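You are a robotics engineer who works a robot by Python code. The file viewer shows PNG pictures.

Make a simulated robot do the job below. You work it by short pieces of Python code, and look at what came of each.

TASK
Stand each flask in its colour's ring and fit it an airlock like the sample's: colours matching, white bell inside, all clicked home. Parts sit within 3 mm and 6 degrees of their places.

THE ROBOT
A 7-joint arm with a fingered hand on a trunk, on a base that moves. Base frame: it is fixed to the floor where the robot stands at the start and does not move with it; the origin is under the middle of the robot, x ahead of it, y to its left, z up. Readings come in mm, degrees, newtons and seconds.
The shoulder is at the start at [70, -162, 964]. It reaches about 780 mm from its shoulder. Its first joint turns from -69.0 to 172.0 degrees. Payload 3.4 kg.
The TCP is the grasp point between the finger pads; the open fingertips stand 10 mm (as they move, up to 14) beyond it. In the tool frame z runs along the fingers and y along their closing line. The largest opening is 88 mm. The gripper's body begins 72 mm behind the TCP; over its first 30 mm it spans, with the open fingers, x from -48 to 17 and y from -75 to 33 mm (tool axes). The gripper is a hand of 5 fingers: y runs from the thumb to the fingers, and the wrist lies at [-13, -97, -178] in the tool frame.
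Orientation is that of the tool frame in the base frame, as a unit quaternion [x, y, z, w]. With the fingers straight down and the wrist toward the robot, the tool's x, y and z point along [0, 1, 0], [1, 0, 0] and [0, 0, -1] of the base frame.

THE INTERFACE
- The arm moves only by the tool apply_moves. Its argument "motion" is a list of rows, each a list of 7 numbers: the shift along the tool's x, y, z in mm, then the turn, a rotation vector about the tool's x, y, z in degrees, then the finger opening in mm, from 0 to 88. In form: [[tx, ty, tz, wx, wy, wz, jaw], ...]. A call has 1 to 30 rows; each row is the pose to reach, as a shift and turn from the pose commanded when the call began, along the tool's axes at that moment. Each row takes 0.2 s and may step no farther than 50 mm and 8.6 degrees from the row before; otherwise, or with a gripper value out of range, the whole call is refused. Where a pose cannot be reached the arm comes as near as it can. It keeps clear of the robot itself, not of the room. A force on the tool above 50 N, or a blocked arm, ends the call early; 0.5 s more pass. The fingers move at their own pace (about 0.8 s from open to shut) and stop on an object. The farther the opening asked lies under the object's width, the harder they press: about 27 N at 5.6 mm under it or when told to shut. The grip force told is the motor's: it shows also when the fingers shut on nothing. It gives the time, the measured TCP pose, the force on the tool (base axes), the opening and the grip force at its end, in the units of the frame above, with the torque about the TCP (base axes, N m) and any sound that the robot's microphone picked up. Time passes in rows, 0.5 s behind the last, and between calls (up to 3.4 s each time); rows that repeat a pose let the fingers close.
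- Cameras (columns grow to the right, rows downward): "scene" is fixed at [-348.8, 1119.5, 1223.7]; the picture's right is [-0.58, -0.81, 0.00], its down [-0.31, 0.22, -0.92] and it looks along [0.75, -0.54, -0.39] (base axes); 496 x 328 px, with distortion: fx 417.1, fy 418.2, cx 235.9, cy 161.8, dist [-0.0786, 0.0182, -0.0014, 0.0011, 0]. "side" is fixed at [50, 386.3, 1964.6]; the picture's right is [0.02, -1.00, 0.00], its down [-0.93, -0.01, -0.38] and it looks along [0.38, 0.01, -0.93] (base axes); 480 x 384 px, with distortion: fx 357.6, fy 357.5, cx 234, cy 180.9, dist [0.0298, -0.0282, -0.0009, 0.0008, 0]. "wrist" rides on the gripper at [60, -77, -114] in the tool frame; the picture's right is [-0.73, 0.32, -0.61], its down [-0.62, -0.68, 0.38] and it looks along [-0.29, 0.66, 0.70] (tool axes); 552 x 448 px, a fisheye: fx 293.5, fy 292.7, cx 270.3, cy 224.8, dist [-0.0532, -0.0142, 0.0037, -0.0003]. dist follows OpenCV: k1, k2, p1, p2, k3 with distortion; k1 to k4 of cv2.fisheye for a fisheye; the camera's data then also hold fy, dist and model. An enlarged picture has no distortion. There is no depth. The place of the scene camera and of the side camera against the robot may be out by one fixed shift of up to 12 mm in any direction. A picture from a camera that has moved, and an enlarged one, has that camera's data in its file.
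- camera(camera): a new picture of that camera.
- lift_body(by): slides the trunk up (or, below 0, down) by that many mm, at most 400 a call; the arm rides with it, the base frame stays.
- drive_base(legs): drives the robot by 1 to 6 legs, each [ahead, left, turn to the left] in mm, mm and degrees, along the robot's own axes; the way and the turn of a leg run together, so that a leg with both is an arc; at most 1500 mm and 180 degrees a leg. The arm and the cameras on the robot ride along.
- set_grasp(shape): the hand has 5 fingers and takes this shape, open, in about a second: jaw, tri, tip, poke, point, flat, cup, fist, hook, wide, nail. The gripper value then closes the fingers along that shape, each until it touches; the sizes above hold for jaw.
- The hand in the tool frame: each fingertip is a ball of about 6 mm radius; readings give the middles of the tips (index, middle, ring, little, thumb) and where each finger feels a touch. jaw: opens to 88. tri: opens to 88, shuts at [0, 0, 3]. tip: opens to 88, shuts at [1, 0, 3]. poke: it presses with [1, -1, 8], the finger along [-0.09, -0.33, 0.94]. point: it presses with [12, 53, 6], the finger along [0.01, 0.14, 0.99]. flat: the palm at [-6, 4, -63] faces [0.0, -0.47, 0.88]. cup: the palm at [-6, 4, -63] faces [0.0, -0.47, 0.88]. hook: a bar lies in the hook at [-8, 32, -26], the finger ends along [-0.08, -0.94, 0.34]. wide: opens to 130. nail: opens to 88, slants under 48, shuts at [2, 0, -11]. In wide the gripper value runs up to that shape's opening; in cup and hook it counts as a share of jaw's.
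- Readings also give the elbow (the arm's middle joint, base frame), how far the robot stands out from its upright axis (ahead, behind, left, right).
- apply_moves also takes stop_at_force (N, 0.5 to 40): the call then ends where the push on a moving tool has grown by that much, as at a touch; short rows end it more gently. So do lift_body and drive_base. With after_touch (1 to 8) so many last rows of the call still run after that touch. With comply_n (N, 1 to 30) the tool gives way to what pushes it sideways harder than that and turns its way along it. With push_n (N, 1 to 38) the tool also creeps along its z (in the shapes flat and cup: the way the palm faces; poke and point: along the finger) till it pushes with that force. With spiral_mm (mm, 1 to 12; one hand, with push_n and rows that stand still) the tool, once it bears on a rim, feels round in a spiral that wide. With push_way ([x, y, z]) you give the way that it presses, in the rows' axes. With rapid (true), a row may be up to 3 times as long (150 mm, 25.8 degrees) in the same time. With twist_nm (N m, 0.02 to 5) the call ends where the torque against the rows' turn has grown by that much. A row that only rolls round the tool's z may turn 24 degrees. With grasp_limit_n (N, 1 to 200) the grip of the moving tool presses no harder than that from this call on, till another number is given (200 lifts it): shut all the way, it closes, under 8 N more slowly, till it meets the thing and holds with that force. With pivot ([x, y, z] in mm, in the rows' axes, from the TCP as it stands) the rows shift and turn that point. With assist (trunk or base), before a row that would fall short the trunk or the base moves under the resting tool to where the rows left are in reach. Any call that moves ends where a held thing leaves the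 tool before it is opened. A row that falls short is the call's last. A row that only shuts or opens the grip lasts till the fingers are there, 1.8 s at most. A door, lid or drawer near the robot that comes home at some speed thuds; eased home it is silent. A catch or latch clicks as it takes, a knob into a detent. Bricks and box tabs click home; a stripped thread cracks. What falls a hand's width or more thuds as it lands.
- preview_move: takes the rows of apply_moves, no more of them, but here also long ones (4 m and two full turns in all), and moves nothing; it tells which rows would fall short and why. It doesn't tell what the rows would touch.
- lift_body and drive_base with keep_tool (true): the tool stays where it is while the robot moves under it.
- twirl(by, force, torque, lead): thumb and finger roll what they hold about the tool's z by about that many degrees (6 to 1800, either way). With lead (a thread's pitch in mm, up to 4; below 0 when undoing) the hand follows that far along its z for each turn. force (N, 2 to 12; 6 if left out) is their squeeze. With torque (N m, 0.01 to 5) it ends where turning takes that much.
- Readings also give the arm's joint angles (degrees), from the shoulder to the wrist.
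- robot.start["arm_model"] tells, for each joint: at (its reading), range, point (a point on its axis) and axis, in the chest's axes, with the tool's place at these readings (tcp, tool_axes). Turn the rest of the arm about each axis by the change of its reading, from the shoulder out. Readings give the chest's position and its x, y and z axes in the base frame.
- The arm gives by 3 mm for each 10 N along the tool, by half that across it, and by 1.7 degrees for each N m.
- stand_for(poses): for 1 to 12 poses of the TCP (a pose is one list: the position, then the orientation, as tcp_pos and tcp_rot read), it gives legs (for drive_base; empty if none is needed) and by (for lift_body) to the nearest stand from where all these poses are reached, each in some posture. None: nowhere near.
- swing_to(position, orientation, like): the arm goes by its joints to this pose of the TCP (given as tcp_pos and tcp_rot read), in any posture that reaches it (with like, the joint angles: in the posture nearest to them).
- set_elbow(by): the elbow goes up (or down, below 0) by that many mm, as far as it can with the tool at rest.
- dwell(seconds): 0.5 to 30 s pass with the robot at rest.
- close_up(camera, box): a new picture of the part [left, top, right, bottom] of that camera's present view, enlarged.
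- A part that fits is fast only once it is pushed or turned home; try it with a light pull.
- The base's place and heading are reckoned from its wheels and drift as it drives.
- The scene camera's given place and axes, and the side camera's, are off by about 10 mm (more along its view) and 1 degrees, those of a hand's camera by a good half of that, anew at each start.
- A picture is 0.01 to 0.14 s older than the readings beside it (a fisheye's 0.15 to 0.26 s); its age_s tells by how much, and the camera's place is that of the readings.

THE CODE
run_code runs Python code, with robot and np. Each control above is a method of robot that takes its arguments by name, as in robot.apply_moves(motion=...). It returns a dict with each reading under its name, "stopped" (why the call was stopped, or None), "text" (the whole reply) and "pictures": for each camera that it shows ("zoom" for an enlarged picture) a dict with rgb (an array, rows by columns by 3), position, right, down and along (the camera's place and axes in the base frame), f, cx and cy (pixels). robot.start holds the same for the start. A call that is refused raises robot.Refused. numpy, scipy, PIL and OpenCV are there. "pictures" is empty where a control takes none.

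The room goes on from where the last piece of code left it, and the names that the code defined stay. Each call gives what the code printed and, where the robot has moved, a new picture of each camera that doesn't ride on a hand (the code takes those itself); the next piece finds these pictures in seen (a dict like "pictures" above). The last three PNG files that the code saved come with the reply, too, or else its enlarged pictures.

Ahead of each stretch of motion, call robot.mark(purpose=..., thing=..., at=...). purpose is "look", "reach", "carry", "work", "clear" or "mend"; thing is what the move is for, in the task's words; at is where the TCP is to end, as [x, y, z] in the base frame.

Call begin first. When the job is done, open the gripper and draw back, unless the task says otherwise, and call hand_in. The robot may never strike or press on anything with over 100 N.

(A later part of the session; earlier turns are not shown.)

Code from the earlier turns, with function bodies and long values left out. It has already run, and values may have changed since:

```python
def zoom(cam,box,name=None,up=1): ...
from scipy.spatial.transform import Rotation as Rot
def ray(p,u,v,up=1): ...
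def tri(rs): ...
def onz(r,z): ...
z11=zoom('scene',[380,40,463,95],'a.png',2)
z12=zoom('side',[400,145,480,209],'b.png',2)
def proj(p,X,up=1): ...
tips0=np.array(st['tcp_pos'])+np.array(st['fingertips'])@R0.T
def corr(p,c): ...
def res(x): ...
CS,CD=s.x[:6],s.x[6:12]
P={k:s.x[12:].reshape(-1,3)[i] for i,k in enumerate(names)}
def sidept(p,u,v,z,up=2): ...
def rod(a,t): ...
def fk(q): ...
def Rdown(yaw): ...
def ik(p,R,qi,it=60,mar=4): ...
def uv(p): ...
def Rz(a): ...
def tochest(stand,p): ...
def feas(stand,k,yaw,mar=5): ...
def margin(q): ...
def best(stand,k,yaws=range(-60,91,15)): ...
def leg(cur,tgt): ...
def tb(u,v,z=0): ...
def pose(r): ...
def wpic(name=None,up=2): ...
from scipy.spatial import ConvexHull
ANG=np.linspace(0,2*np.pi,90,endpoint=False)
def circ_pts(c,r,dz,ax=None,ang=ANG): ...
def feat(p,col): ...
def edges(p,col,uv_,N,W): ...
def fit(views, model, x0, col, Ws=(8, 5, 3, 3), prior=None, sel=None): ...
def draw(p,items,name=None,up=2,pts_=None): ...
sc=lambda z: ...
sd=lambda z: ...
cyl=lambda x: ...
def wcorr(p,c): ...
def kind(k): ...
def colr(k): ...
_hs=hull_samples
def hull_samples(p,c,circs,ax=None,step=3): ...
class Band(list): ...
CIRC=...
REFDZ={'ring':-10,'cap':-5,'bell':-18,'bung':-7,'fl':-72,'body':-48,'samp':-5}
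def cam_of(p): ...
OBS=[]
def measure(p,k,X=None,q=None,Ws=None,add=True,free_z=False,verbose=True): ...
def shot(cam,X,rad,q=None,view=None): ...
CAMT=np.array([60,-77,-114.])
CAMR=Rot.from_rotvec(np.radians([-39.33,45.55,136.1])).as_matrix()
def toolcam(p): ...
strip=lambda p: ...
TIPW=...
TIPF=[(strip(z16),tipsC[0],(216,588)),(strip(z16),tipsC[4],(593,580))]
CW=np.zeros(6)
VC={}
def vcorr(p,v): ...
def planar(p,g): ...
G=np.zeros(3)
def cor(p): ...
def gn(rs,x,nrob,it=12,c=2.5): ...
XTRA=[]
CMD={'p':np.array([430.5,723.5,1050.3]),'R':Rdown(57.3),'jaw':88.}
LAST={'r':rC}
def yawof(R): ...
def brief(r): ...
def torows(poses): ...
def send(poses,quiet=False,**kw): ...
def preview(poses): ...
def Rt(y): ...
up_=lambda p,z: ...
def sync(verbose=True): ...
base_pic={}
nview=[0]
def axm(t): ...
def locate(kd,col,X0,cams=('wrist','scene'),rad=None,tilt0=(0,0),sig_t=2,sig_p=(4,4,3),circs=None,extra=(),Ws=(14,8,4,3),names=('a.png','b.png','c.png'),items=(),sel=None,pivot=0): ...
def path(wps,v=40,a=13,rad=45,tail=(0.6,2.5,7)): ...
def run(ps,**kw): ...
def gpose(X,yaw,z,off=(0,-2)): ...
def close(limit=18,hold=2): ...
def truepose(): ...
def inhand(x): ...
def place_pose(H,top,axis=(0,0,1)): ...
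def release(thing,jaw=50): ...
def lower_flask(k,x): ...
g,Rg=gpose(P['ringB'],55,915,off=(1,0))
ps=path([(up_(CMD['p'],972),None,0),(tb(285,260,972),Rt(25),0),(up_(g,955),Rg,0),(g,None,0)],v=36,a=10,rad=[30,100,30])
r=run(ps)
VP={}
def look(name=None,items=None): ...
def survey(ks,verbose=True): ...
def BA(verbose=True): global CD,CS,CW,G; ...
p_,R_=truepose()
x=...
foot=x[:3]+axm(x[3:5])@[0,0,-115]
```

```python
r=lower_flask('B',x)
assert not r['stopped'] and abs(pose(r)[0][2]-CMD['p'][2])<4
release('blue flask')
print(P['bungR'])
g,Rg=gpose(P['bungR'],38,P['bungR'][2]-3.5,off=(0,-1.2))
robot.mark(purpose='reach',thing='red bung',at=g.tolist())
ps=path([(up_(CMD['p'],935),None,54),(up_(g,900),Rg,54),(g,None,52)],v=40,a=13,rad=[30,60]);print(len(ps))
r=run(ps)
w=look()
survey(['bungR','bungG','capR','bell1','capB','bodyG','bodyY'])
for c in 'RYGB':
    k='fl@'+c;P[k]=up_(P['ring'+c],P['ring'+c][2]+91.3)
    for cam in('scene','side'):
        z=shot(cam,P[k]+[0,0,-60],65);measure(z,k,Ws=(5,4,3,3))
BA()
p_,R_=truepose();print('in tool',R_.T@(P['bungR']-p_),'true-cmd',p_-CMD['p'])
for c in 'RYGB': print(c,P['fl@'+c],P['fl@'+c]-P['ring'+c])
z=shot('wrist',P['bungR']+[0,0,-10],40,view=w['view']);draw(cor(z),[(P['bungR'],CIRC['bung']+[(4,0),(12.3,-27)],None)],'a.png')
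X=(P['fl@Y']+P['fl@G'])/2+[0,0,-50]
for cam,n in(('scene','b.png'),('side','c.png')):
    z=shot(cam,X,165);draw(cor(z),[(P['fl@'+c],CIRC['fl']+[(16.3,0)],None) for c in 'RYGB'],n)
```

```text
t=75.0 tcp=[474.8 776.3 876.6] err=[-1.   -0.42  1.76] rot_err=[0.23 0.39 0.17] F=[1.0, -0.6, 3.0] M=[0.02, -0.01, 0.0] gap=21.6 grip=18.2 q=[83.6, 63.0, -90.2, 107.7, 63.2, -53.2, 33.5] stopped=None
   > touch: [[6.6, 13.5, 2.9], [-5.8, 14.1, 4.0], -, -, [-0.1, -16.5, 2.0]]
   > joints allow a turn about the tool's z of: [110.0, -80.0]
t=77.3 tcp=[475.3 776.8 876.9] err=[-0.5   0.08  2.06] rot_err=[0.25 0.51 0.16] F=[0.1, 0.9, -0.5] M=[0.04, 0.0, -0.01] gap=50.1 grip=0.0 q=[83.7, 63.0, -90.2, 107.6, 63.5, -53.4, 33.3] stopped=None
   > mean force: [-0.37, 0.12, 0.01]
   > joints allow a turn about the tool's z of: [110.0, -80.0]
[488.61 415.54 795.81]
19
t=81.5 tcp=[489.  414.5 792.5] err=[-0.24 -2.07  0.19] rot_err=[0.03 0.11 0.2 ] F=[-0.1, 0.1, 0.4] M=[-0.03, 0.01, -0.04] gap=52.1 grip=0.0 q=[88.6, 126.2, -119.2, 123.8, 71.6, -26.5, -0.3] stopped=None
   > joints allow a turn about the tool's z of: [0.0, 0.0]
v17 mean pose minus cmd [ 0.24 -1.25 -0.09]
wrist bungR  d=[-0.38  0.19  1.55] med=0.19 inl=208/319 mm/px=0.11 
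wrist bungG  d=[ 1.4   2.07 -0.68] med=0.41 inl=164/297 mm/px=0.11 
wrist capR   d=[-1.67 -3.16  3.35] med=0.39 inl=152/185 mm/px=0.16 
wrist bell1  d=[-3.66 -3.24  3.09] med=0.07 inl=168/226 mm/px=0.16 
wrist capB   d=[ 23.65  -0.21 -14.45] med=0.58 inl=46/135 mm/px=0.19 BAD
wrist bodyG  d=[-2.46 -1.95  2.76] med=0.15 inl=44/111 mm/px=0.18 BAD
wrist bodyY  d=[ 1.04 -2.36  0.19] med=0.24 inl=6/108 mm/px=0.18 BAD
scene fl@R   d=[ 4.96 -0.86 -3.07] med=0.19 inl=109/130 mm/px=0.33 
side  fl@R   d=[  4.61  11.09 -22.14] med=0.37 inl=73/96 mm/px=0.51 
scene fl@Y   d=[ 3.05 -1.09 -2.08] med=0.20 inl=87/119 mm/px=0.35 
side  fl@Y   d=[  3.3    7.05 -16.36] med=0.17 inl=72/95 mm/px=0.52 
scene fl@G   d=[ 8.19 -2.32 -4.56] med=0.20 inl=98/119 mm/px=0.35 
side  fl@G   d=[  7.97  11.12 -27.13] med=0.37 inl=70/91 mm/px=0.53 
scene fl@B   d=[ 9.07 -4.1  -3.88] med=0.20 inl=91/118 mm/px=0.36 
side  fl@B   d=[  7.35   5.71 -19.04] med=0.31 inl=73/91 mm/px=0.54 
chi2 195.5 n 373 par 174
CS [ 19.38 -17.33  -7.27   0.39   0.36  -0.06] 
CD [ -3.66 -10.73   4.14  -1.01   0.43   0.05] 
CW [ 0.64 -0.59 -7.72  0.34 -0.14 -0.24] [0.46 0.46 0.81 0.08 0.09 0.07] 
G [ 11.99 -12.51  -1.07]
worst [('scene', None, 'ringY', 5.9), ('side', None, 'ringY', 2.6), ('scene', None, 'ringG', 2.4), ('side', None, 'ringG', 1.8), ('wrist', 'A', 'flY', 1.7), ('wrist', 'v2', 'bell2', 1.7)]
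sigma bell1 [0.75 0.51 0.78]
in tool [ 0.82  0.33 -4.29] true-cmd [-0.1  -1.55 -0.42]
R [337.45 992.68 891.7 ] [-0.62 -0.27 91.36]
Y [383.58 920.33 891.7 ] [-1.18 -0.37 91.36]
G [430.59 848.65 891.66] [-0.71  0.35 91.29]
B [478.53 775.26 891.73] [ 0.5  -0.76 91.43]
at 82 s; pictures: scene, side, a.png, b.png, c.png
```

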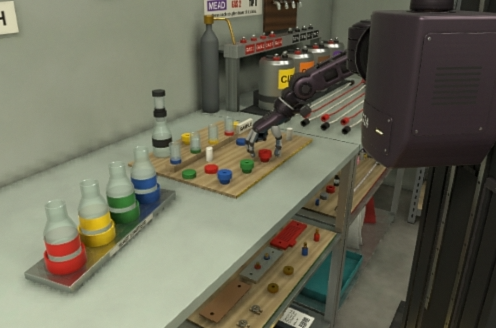

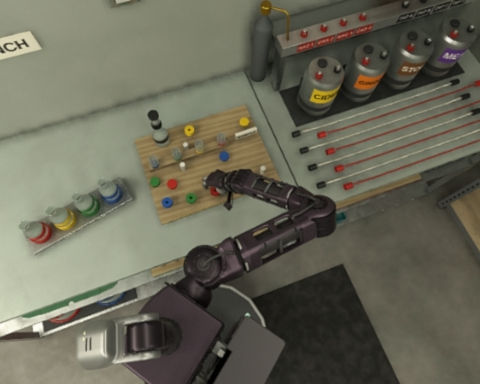

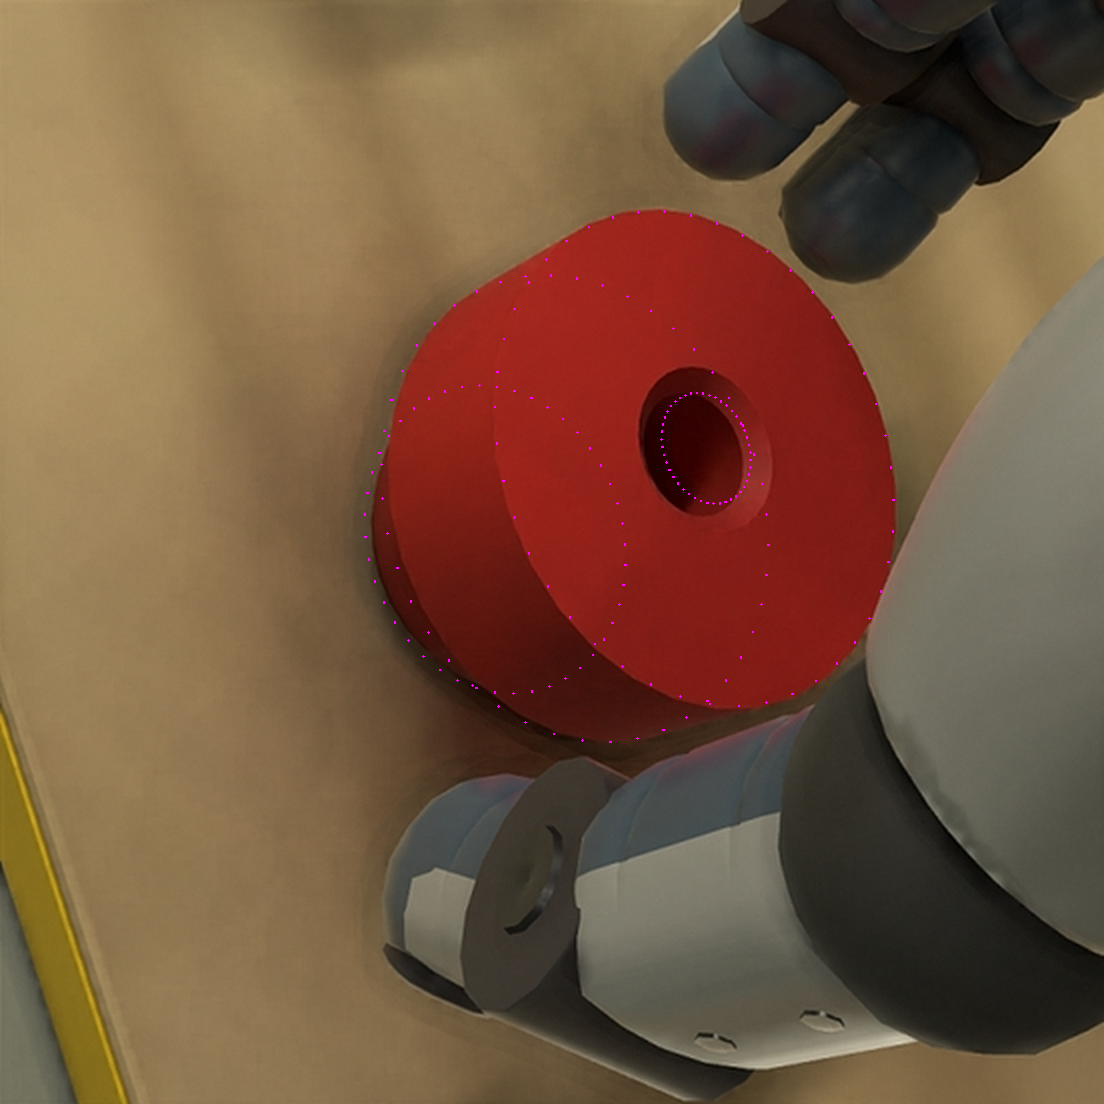

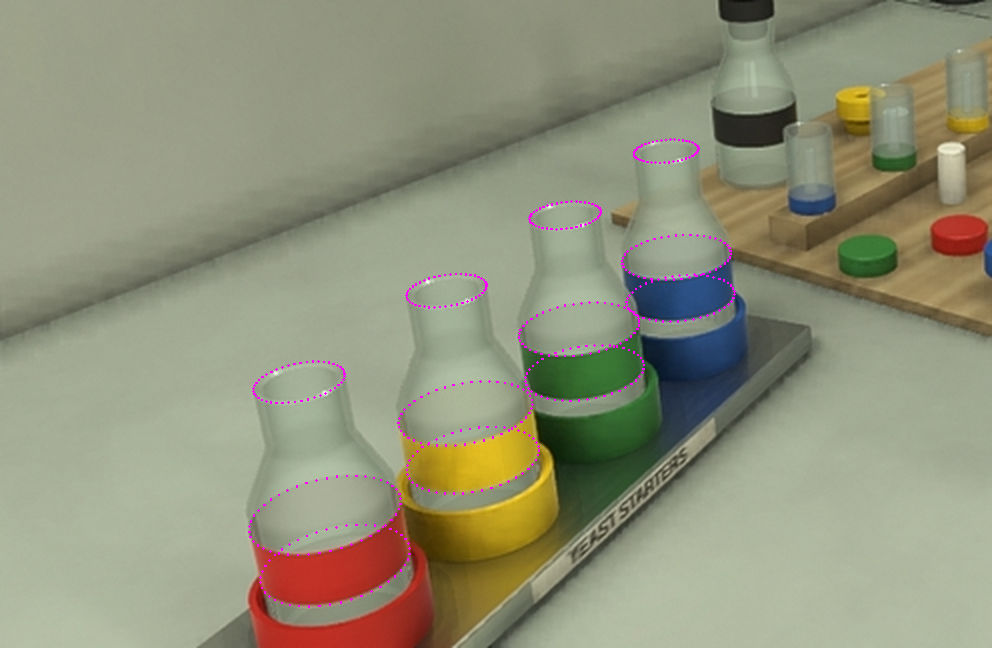

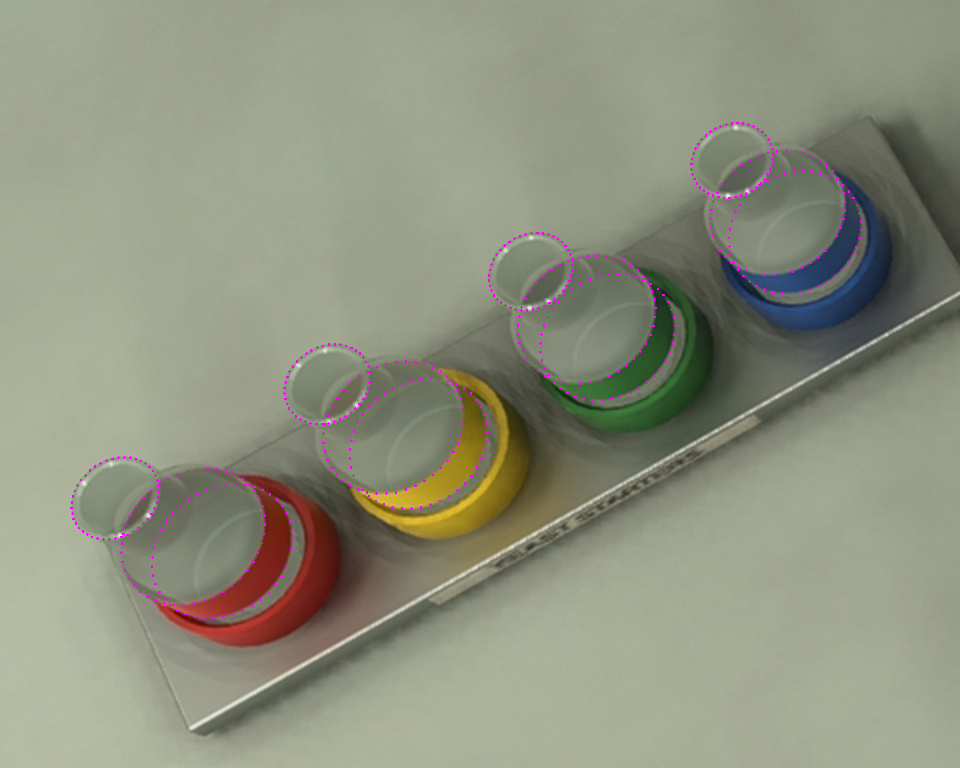

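```python
def close(limit,w0,hold=2):
    r=send([(CMD['p'],CMD['R'],j) for j in [w0]+[0]*(1+hold)],grasp_limit_n=limit);print(r['fingertips']);return r
r=close(22,37)
w=look();survey(['capR','bell1','bungG'],False);BA(False)
x=locate('bung','R',P['bungR'],extra=[(6,0)],sig_p=(2,2,1),sig_t=4);print('moved',x[:3]-P['bungR'],'in hand',inhand(x))
```

```text
t=83.6 tcp=[488.6 415.4 792.8] err=[-0.64 -1.17  0.49] rot_err=[0.03 0.11 0.2 ] F=[0.6, 0.1, -0.6] M=[0.01, -0.01, 0.03] gap=25.5 grip=21.9 q=[88.6, 126.2, -119.2, 124.0, 71.3, -26.7, 0.0] stopped=None
   > mean force: [-0.16, 0.15, 0.15]
   > touch: [[7.1, 17.9, 3.2], [-4.6, 18.2, 3.3], -, -, [0.5, -16.0, 2.2]]
   > joints allow a turn about the tool's z of: [0.0, 0.0]
[[7.7, 21.8, 2.8], [-6.9, 20.1, 2.9], [-21.2, -5.4, -51.7], [-29.4, -6.7, -57.4], [0.2, -19.2, 1.1]]
v18 mean pose minus cmd [-0.25 -0.6   0.22]
bungR top=[489.99 418.58 796.65] tilt=[-0.86 -0.24] med=0.40 inl=210/397 [142, 92]
moved [1.53 2.59 0.01] in hand (array([ 0.86,  3.54, -5.15]), array([ 0.01,  0.01, -1.  ]))
at 84 s; pictures: scene, side, a.png, b.png
```

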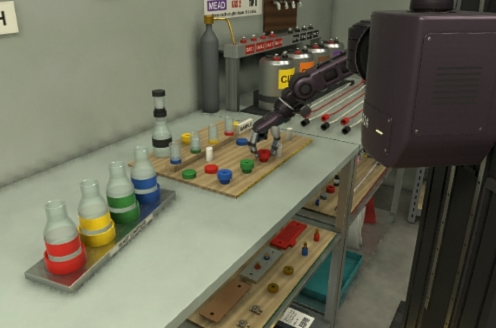

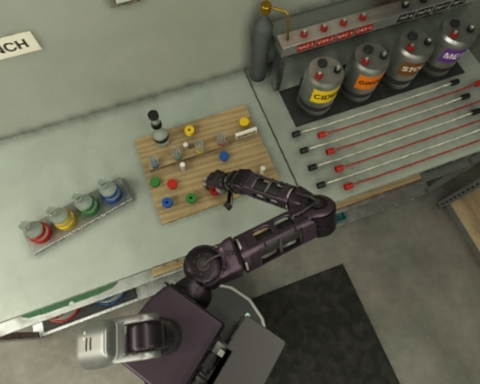

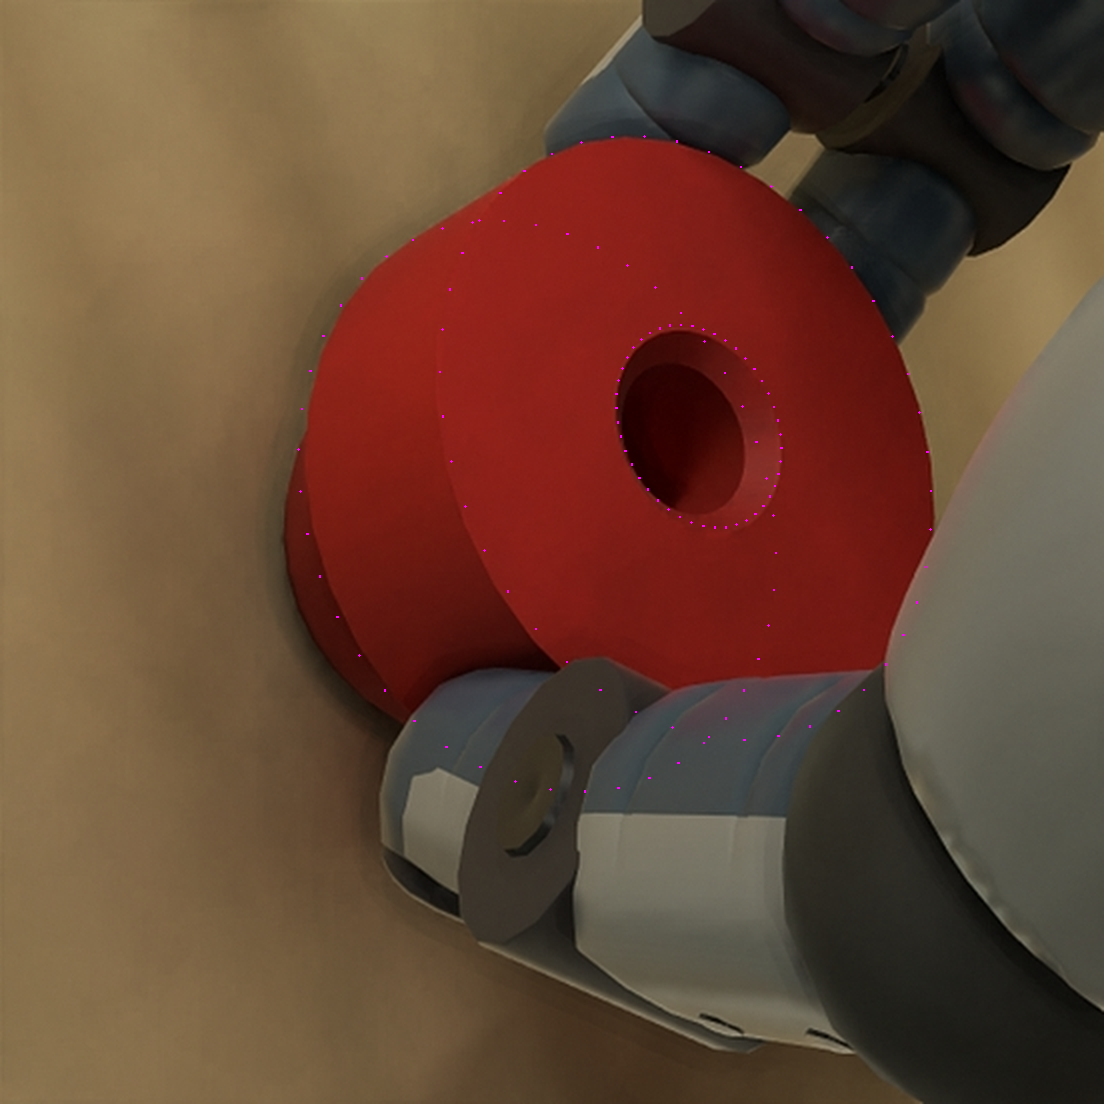

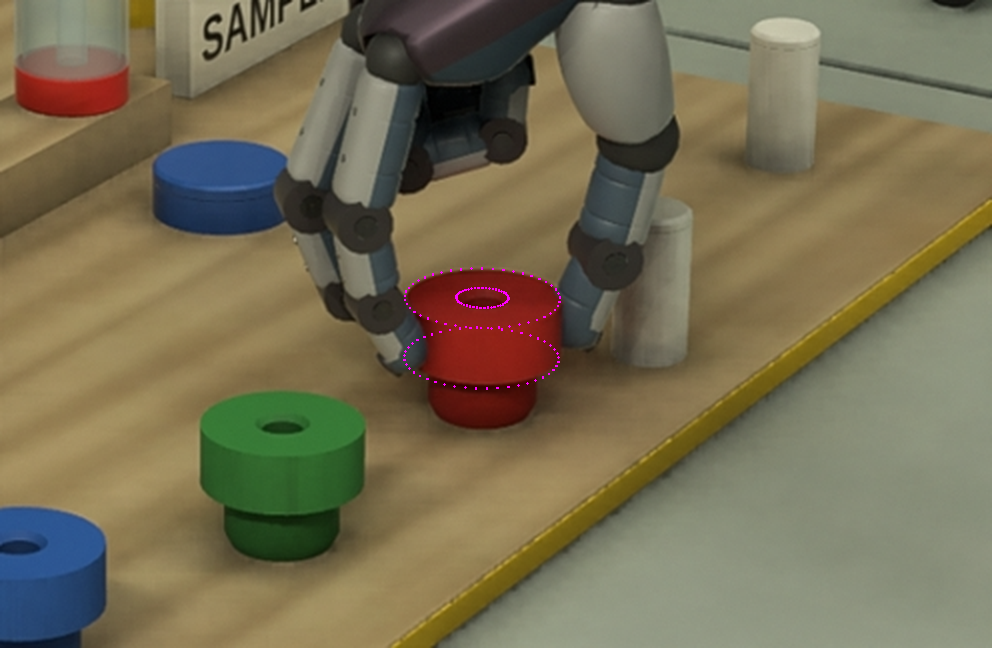

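```python
from matplotlib.path import Path as MPath
```

```text
Traceback (most recent call last):
  File "code47", line 2, in <module>
    from matplotlib.path import Path as MPath
ModuleNotFoundError: No module named 'matplotlib'
at 84 s; pictures: none, as the robot has not moved
```

```python
_hs2=hull_samples
class Multi(list): groups=None
def hull_samples(p,c,circs,ax=None,step=3):
    gs=getattr(circs,'groups',None)
    if gs is None: return _hs2(p,c,circs,ax,step)
    n=len(ANG);Xs=np.vstack([circ_pts(c,r,dz,ax) for r,dz in circs]);u=proj(p,Xs);out=[]
    H=[ConvexHull(u[g[0]*n:(g[-1]+1)*n]).equations for g in gs]
    for gi,g in enumerate(gs):
        A,B,T,N=_hs(p,c,[circs[i] for i in g],ax,step);A=A+g[0]*n;B=B+g[0]*n;q=u[A]*(1-T)+u[B]*T;keep=np.ones(len(A),bool)
        for gj,h in enumerate(H):
            if gj!=gi: keep&=(q@h[:,:2].T+h[:,2]).max(1)>1.5
        out.append((A[keep],B[keep],T[keep],N[keep]))
    return tuple(np.concatenate([o[i] for o in out]) for i in range(4))
def mk(c,g): m=Multi(c);m.groups=g;return m
vs=[cor(shot(cam,P['bungG']+[0,0,-12],35,view=w['view'])) for cam in('scene','wrist','side')]
x_,i=fit(vs,lambda x:(x[:3],mk([(x[3],0),(x[3],-x[4]),(x[5],-x[4]),(x[5],-x[6]),(x[7],-x[8])],[[0,1],[2,3,4]]),None),[*P['bungG'],17.7,14,12.3,24,10.5,27],'G',Ws=(6,4,3));print(x_,i['med'],i['inl'],i['n'])
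CIRC['bung']=mk([(x_[3],0),(x_[3],-x_[4]),(x_[5],-x_[4]),(x_[5],-x_[6]),(x_[7],-x_[8])],[[0,1],[2,3,4]])
draw(vs[0],[(x_[:3],CIRC['bung'],None)],'c.png')
H=inhand(x)
CMD_R=CMD['R'];Rg=Rt(55);top=P['fl@R']+[0,0,36];g=top-Rg@H[0]
robot.mark(purpose='carry',thing='red bung',at=(g-[0,0,22]).tolist())
ps=path([(up_(CMD['p'],880),None,0),(tb(205,480,950),Rt(50),0),(up_(g,955),Rg,0),(g,None,0)],v=40,a=12,rad=[50,100,30]);print(len(ps))
r=run(ps)
w=look();survey(['ringR','ringY','fl@R','fl@Y']);BA(False)
p_,R_=truepose()
x=locate('bung','R',p_+R_@H[0],extra=[(6,0)],sig_p=(2,2,2),sig_t=4,items=[(P['fl@R'],[(16.3,0),(13,0)],None,(0,255,255))]);print('in hand',inhand(x),'true-cmd',p_-CMD['p'])
print('plug end minus mouth',x[:3]+axm(x[3:5])@[0,0,-27]-P['fl@R'])
```

```text
[460.4  499.76 796.65  17.95  13.71  12.15  22.33  11.32  27.78] 0.2577610383349922 500 532
24
t=88.6 tcp=[337.5 990.2 924.1] err=[0.09 1.49 1.13] rot_err=[0.13 0.1  0.16] F=[-0.7, -1.2, -0.3] M=[0.01, -0.01, -0.01] gap=24.3 grip=22.5 q=[88.6, 18.4, -87.6, 74.2, 62.5, -62.7, 42.3] stopped=None
   > touch: [[7.1, 18.7, 3.0], [-6.5, 17.9, 2.7], -, -, [0.2, -15.5, 1.6]]
   > joints allow a turn about the tool's z of: [70.0, -50.0]
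v19 mean pose minus cmd [0.34 1.48 0.68]
wrist ringR  d=[-0.65  0.79 -1.32] med=0.25 inl=235/357 mm/px=0.19 
wrist ringY  d=[-0.97  0.58 -0.08] med=0.23 inl=177/285 mm/px=0.24 
wrist fl@R   d=[-0.47  0.77 -1.3 ] med=0.26 inl=137/191 mm/px=0.14 
wrist fl@Y   d=[-1.08  0.64  0.65] med=0.17 inl=127/173 mm/px=0.17 
bungR top=[338.8  993.07 929.  ] tilt=[-0.89  0.17] med=0.22 inl=203/464 [204, 27]
in hand (array([ 0.25,  3.25, -5.18]), array([ 0.  ,  0.02, -1.  ])) true-cmd [0.84 1.17 0.84]
plug end minus mouth [1.57 0.12 9.97]
at 89 s; pictures: scene, side, c.png, a.png, b.png
```

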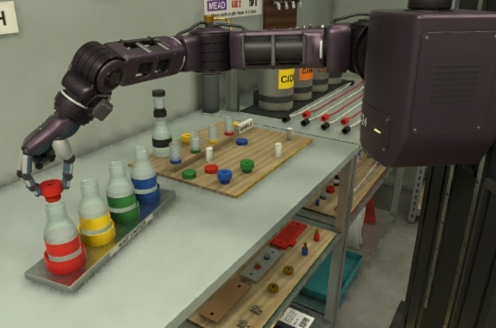

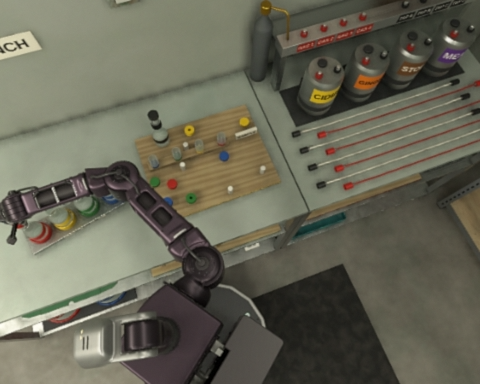

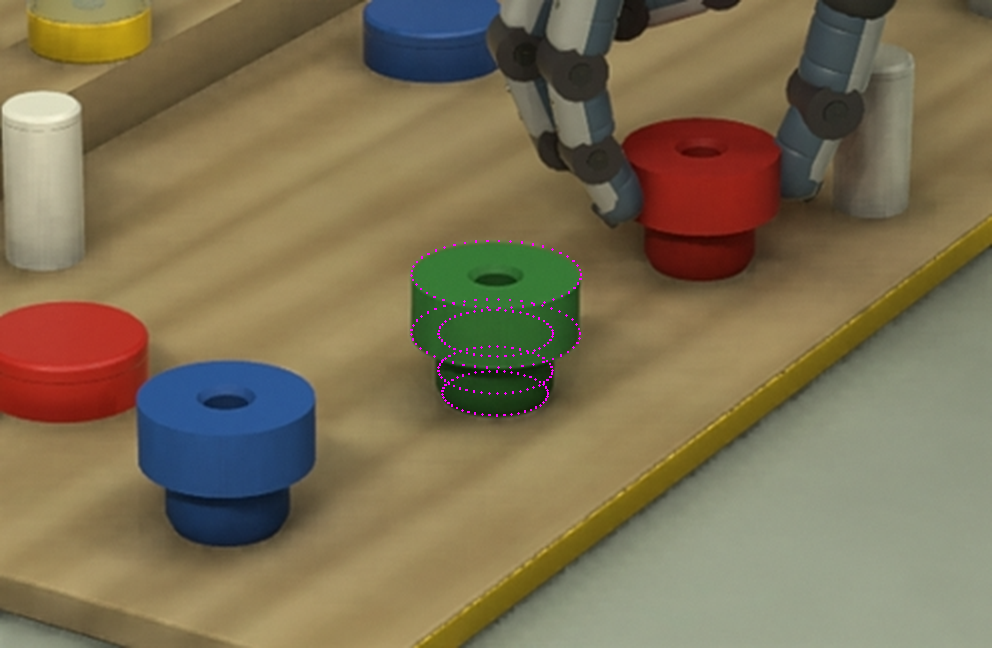

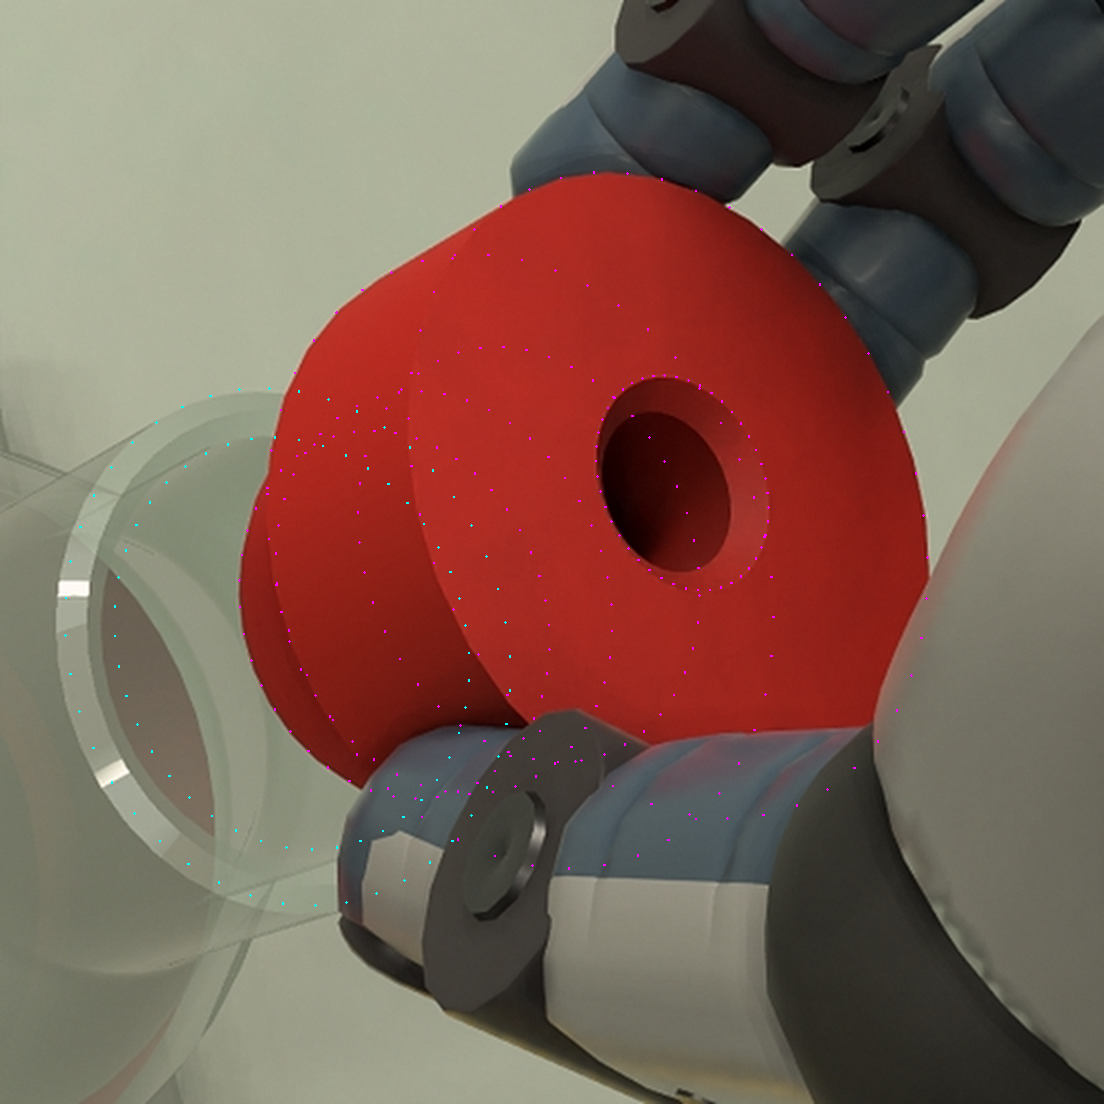

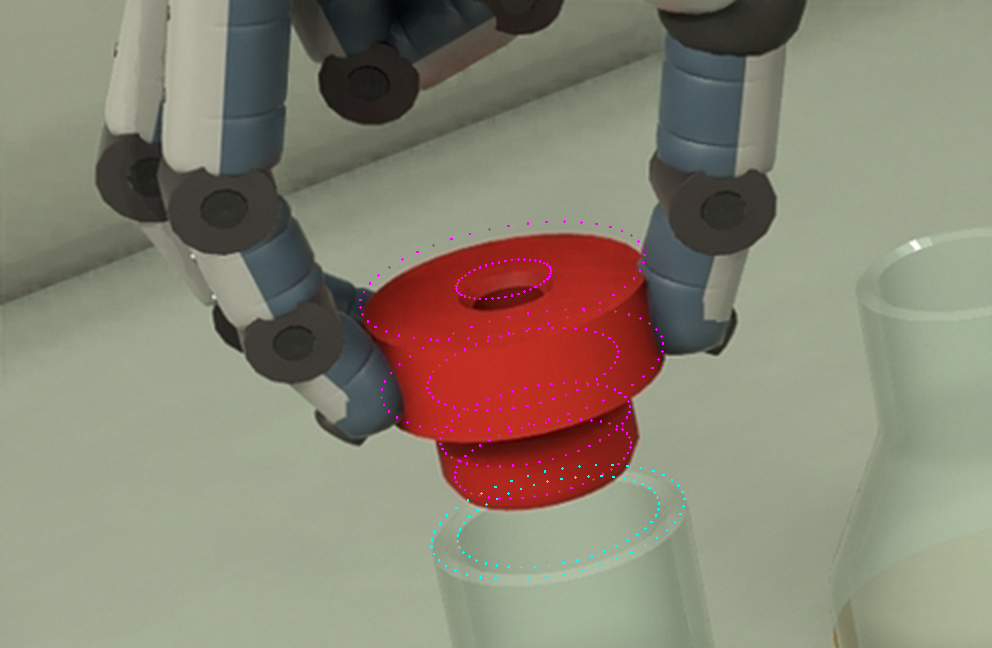

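```python
def fit2(views,model,x0,col,Wmm=(3,1.8,1.0,0.7),prior=None,bs=0.25):
    nx=len(x0);x=np.r_[np.array(x0,float),np.zeros(len(views))]
    for Wm in Wmm:
        obs=[]
        for j,p in enumerate(views):
            c,circs,ax=model(x[:nx]);mm=np.dot(c-p['position'],p['along'])/p['f']
            A,B,T,N=hull_samples(p,c,circs,ax,step=max(2,0.8/mm))
            Xs=np.vstack([circ_pts(c,r,dz,ax) for r,dz in circs]);u=proj(p,Xs[A]*(1-T)+Xs[B]*T)+N*x[nx+j]/mm
            off,st_,ok=edges(p,col,u,N,max(2.5,round(Wm/mm*4)/4))
            obs.append((p,A[ok],B[ok],T[ok],N[ok],(u+off[:,None]*N)[ok],len(ok),mm))
        def rs(x,parts=False):
            c,circs,ax=model(x[:nx]);Xs=np.vstack([circ_pts(c,r,dz,ax) for r,dz in circs]);o=[]
            for j,(p,A,B,T,N,E,_,mm) in enumerate(obs):
                o.append((((proj(p,Xs[A]*(1-T)+Xs[B]*T)-E)*N).sum(1)*mm+x[nx+j])/0.2 if len(A) else np.zeros(0))
            if parts: return o
            return np.concatenate(o+[x[nx:]/bs*3]+([prior(x[:nx])] if prior else []))
        ne=sum(len(o[1]) for o in obs);cc=max(1,Wm*1.5)
        for it in range(6):
            r=rs(x);J=np.stack([(rs(x+1e-3*e)-r)/1e-3 for e in np.eye(len(x))],1);wt=np.ones(len(r));wt[:ne]=1/(1+(r[:ne]/cc)**2)*0.3
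            x=x-np.linalg.solve(J.T@(J*wt[:,None])+1e-6*np.eye(len(x)),J.T@(wt*r))
    o=rs(x,True)
    return x[:nx],' '.join(f"[{ob[0]['cam']} {int((abs(a)<1.5).sum())}/{ob[6]} bias {x[nx+j]:.2f}]" for j,(a,ob) in enumerate(zip(o,obs)))
def locate(kd,col,X0,cams=('wrist','scene'),rad=None,tilt0=(0,0),sig_t=3,sig_p=(2,2,2),circs=None,extra=(),Wmm=(3,1.8,1.0,0.7),names=('a.png','b.png','c.png'),items=(),pivot=0,dz=None):
    circs=circs or CIRC[kd];rad=rad or {'fl':60,'body':48}.get(kd,32);X0=np.array(X0,float);dz={'body':-35}.get(kd,REFDZ[kd]-8) if dz is None else dz
    vs=[cor(shot(c,X0+[0,0,dz],rad*(1 if c=='wrist' else 1.2),view=base_pic['wrist']['view'])) for c in cams]
    x,info=fit2(vs,lambda x:(x[:3],circs,axm(x[3:5])),[*X0,*tilt0],col,Wmm=Wmm,prior=lambda x:np.r_[(x[:3]+axm(x[3:5])@[0,0,pivot]-X0-[0,0,pivot])/sig_p,(x[3:5]-tilt0)/sig_t])
    print(f"{kd}{col} top={x[:3]} tilt={x[3:5]}",info)
    for v,n in zip(vs,names): draw(v,[(x[:3],list(circs)+list(extra),axm(x[3:5]))]+list(items),n)
    return x
vs=[cor(shot(cam,x[:3]+[0,0,-12],32,view=w['view'])) for cam in('scene','wrist')]
x_,info=fit2(vs,lambda x:(x[:3],mk([(17.9,0),(17.9,-x[5]),(x[6],-x[5]),(x[7],-x[8]),(x[9],-x[10])],[[0,1],[2,3,4]]),axm(x[3:5])),[*(x[:3]-[0,0,1.3]),0,0,13.8,12.3,12.8,22,11,27.5],'R',prior=lambda x:np.r_[x[3:5]/3,(x[8]-22)/1,(x[10]-27.6)/.5]);print(x_,info)
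CIRC['bung']=mk([(17.9,0),(17.9,-x_[5]),(x_[6],-x_[5]),(x_[7],-x_[8]),(x_[9],-x_[10])],[[0,1],[2,3,4]])
mouth=lambda c:P['fl@'+c]-[0,0,0.8]
x=locate('bung','R',x_[:3],extra=[(5.9,0)],items=[(mouth('R'),[(16.3,0),(13,0)],None,(0,255,255))]);print('in hand',inhand(x))
print('plug end minus mouth',x[:3]+axm(x[3:5])@[0,0,-27.5]-mouth('R'))
```

```text
[338.84 993.26 926.85  -0.93  -0.41  12.86  11.95  12.58  23.43  10.6   27.61] [scene 118/159 bias 0.07] [wrist 54/122 bias -0.06]
bungR top=[338.86 993.28 926.9 ] tilt=[-0.95 -0.31] [wrist 55/122 bias -0.05] [scene 122/159 bias 0.06]
in hand (array([ 0.24,  3.46, -3.08]), array([ 0.01,  0.02, -1.  ]))
plug end minus mouth [1.86 0.3  8.17]
at 89 s; pictures: a.png, b.png
```

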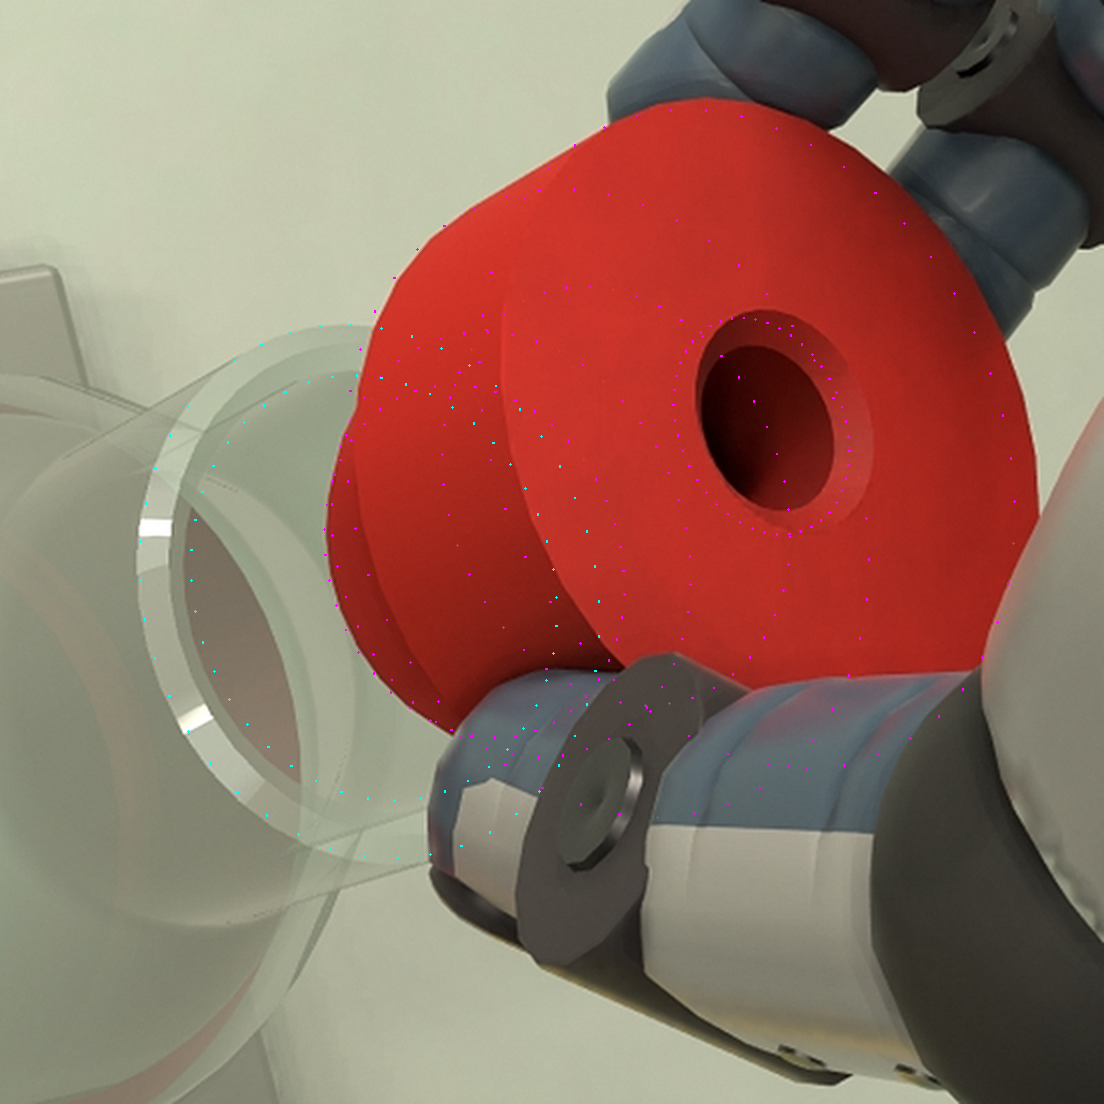

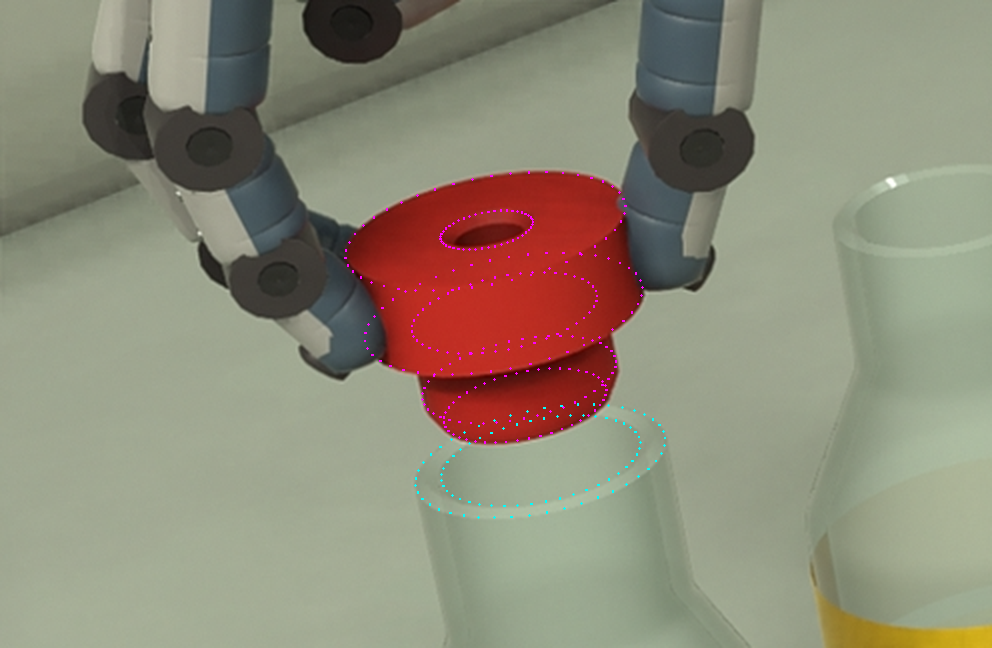

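```python
H=(np.array([0.25,3.35,-4.6]),inhand(x)[1])
def descend(H,top,steps,guard,**kw):
    g,Rg=place_pose(H,top);h=CMD['p'][2]-g[2]
    ps=[((CMD['p']+g+[0,0,h])/2-[0,0,0.5],Rot.from_rotvec(Rot.from_matrix(Rg@CMD['R'].T).as_rotvec()/2).as_matrix()@CMD['R'],0),(g+[0,0,h-2],Rg,0)]
    ps+=[(g+[0,0,s],Rg,0) for s in steps if s<h-3]
    r=send(ps,stop_at_force=guard,**kw)
    if r['stopped']: sync(False)
    print('tcp above seated',pose(r)[0][2]-g[2],'cmd above',CMD['p'][2]-g[2],'side',pose(r)[0][:2]-g[:2]);return r,g
r,gs=descend(H,mouth('R')+[0,0,13.6],[18,15,12,9,6,3,1],5)
z=shot('scene',mouth('R')+[0,0,5],45);draw(cor(z),[(mouth('R')+[0,0,13.6],CIRC['bung'][:2],None)],'b.png')
```

```text
t=90.8 tcp=[336.2 988.6 902.6] err=[-0.34 -0.71  1.42] rot_err=[-0.    0.31  0.17] F=[0.6, 0.4, 0.9] M=[-0.01, -0.04, 0.01] gap=25.4 grip=22.4 q=[85.9, 19.1, -87.8, 75.3, 59.6, -60.6, 44.1] stopped=None
   > touch: [[6.5, 19.0, 2.5], [-6.7, 17.7, 2.5], -, -, [1.5, -15.9, 2.4]]
   > joints allow a turn about the tool's z of: [80.0, -50.0]
tcp above seated 2.4248415263442666 cmd above 1.0 side [-0.34 -0.71]
at 91 s; pictures: scene, side, b.png
```

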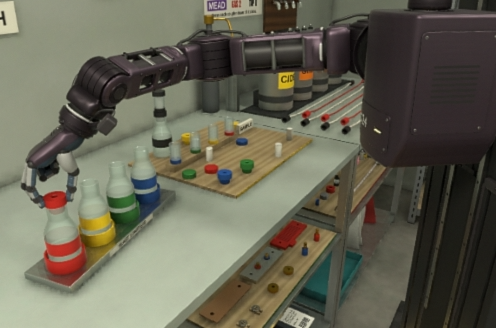

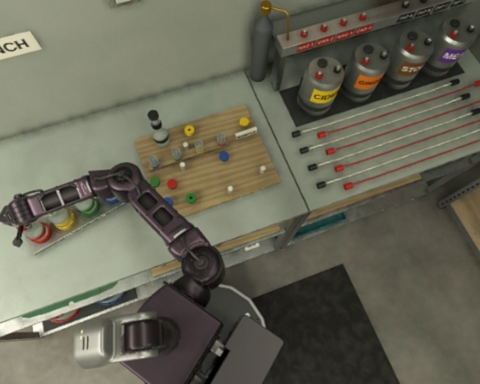

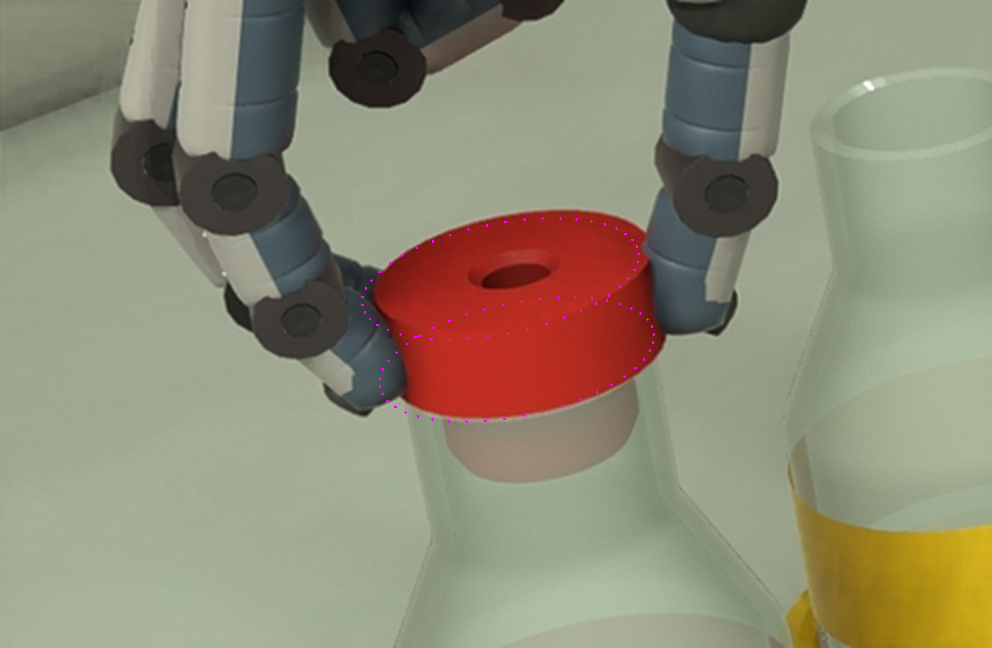

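```python
def press(n,rows=5,**kw):
    r=send([(CMD['p'],CMD['R'],CMD['jaw'])]*rows,push_n=n,**kw);sync();return r
robot.mark(purpose='work',thing='red bung',at=gs.tolist())
r=press(15);print(r['fingertips'],pose(r)[0]-gs)
z=shot('scene',mouth('R')+[0,0,5],45);draw(cor(z),[(mouth('R')+[0,0,13.6],CIRC['bung'][:2],None)],'b.png')
```

```text
t=92.0 tcp=[337.2 988.8 898.8] err=[ 0.66 -0.51 -2.38] rot_err=[ 0.32  0.15 -0.06] F=[2.6, 0.2, 13.6] M=[0.05, 0.02, -0.05] gap=26.4 grip=21.9 q=[85.2, 18.8, -87.6, 74.5, 59.0, -59.8, 44.0] stopped=None
   > mean force: [1.7, 1.56, 10.18]
   > touch: [[6.7, 18.4, 2.8], [-5.6, 17.9, 2.0], -, -, [0.5, -16.0, 2.1]]
   > joints allow a turn about the tool's z of: [80.0, -50.0]
   > heard: snap
sync: dp [-0.47 -0.71 -9.48] dR [-0.01  0.03 -0.01] rms 0.64
[[6.8, 20.2, 3.1], [-8.2, 20.1, 2.6], [-21.7, -3.4, -54.3], [-31.5, -5.4, -60.0], [-0.7, -19.0, 1.6]] [ 0.66 -0.51 -1.38]
at 92 s; pictures: scene, side, b.png
```

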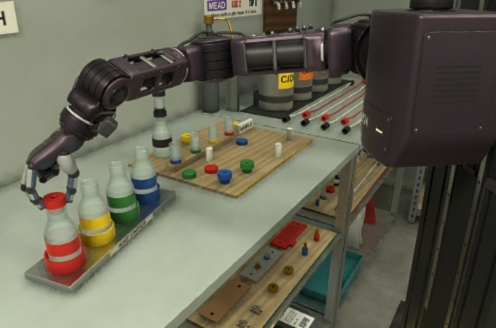

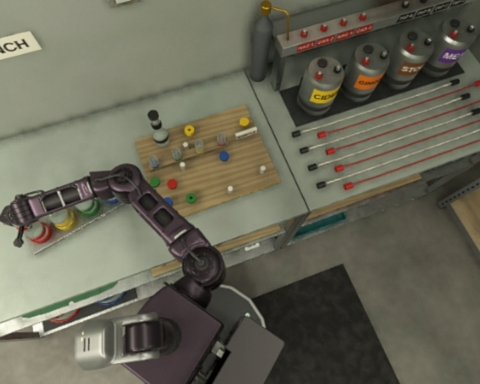

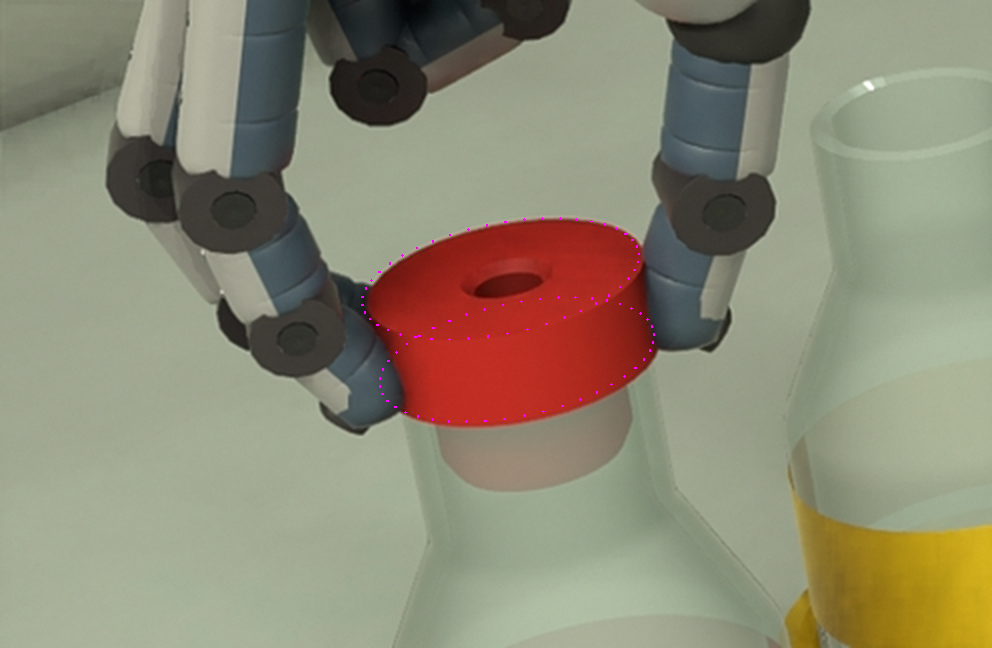

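```python
def pull(gs,h=4.5):
    r=send([(up_(gs,(CMD['p'][2]+gs[2])/2),CMD['R'],0),(gs,CMD['R'],0)]+[(gs+[0,0,h*f],CMD['R'],0) for f in(.6,1,1,1)],stop_at_force=None) if False else send([(up_(gs,(CMD['p'][2]+gs[2])/2),CMD['R'],0),(gs,CMD['R'],0)]+[(gs+[0,0,h*f],CMD['R'],0) for f in(.6,1,1,1)])
    print('tcp above seated',pose(r)[0][2]-gs[2]);return r
r=pull(gs)
z=shot('scene',mouth('R')+[0,0,-30],80);draw(cor(z),[(mouth('R')+[0,0,13.6],CIRC['bung'][:2],None),(P['fl@R'],CIRC['fl'],None)],'b.png')
```

```text
t=93.3 tcp=[337.  988.4 904.7] err=[ 0.46 -0.91  0.02] rot_err=[-0.12  0.18  0.06] F=[-0.6, -0.3, -0.3] M=[0.02, -0.01, 0.02] gap=26.3 grip=22.0 q=[85.9, 19.1, -87.3, 75.4, 59.6, -61.0, 43.9] stopped=None
   > mean force: [-0.06, -0.04, -1.35]
   > touch: [[6.1, 18.0, 3.0], [-5.9, 17.6, 2.1], -, -, [-1.0, -16.3, 2.5]]
   > joints allow a turn about the tool's z of: [70.0, -50.0]
tcp above seated 4.524841526344289
at 93 s; pictures: scene, side, b.png
```

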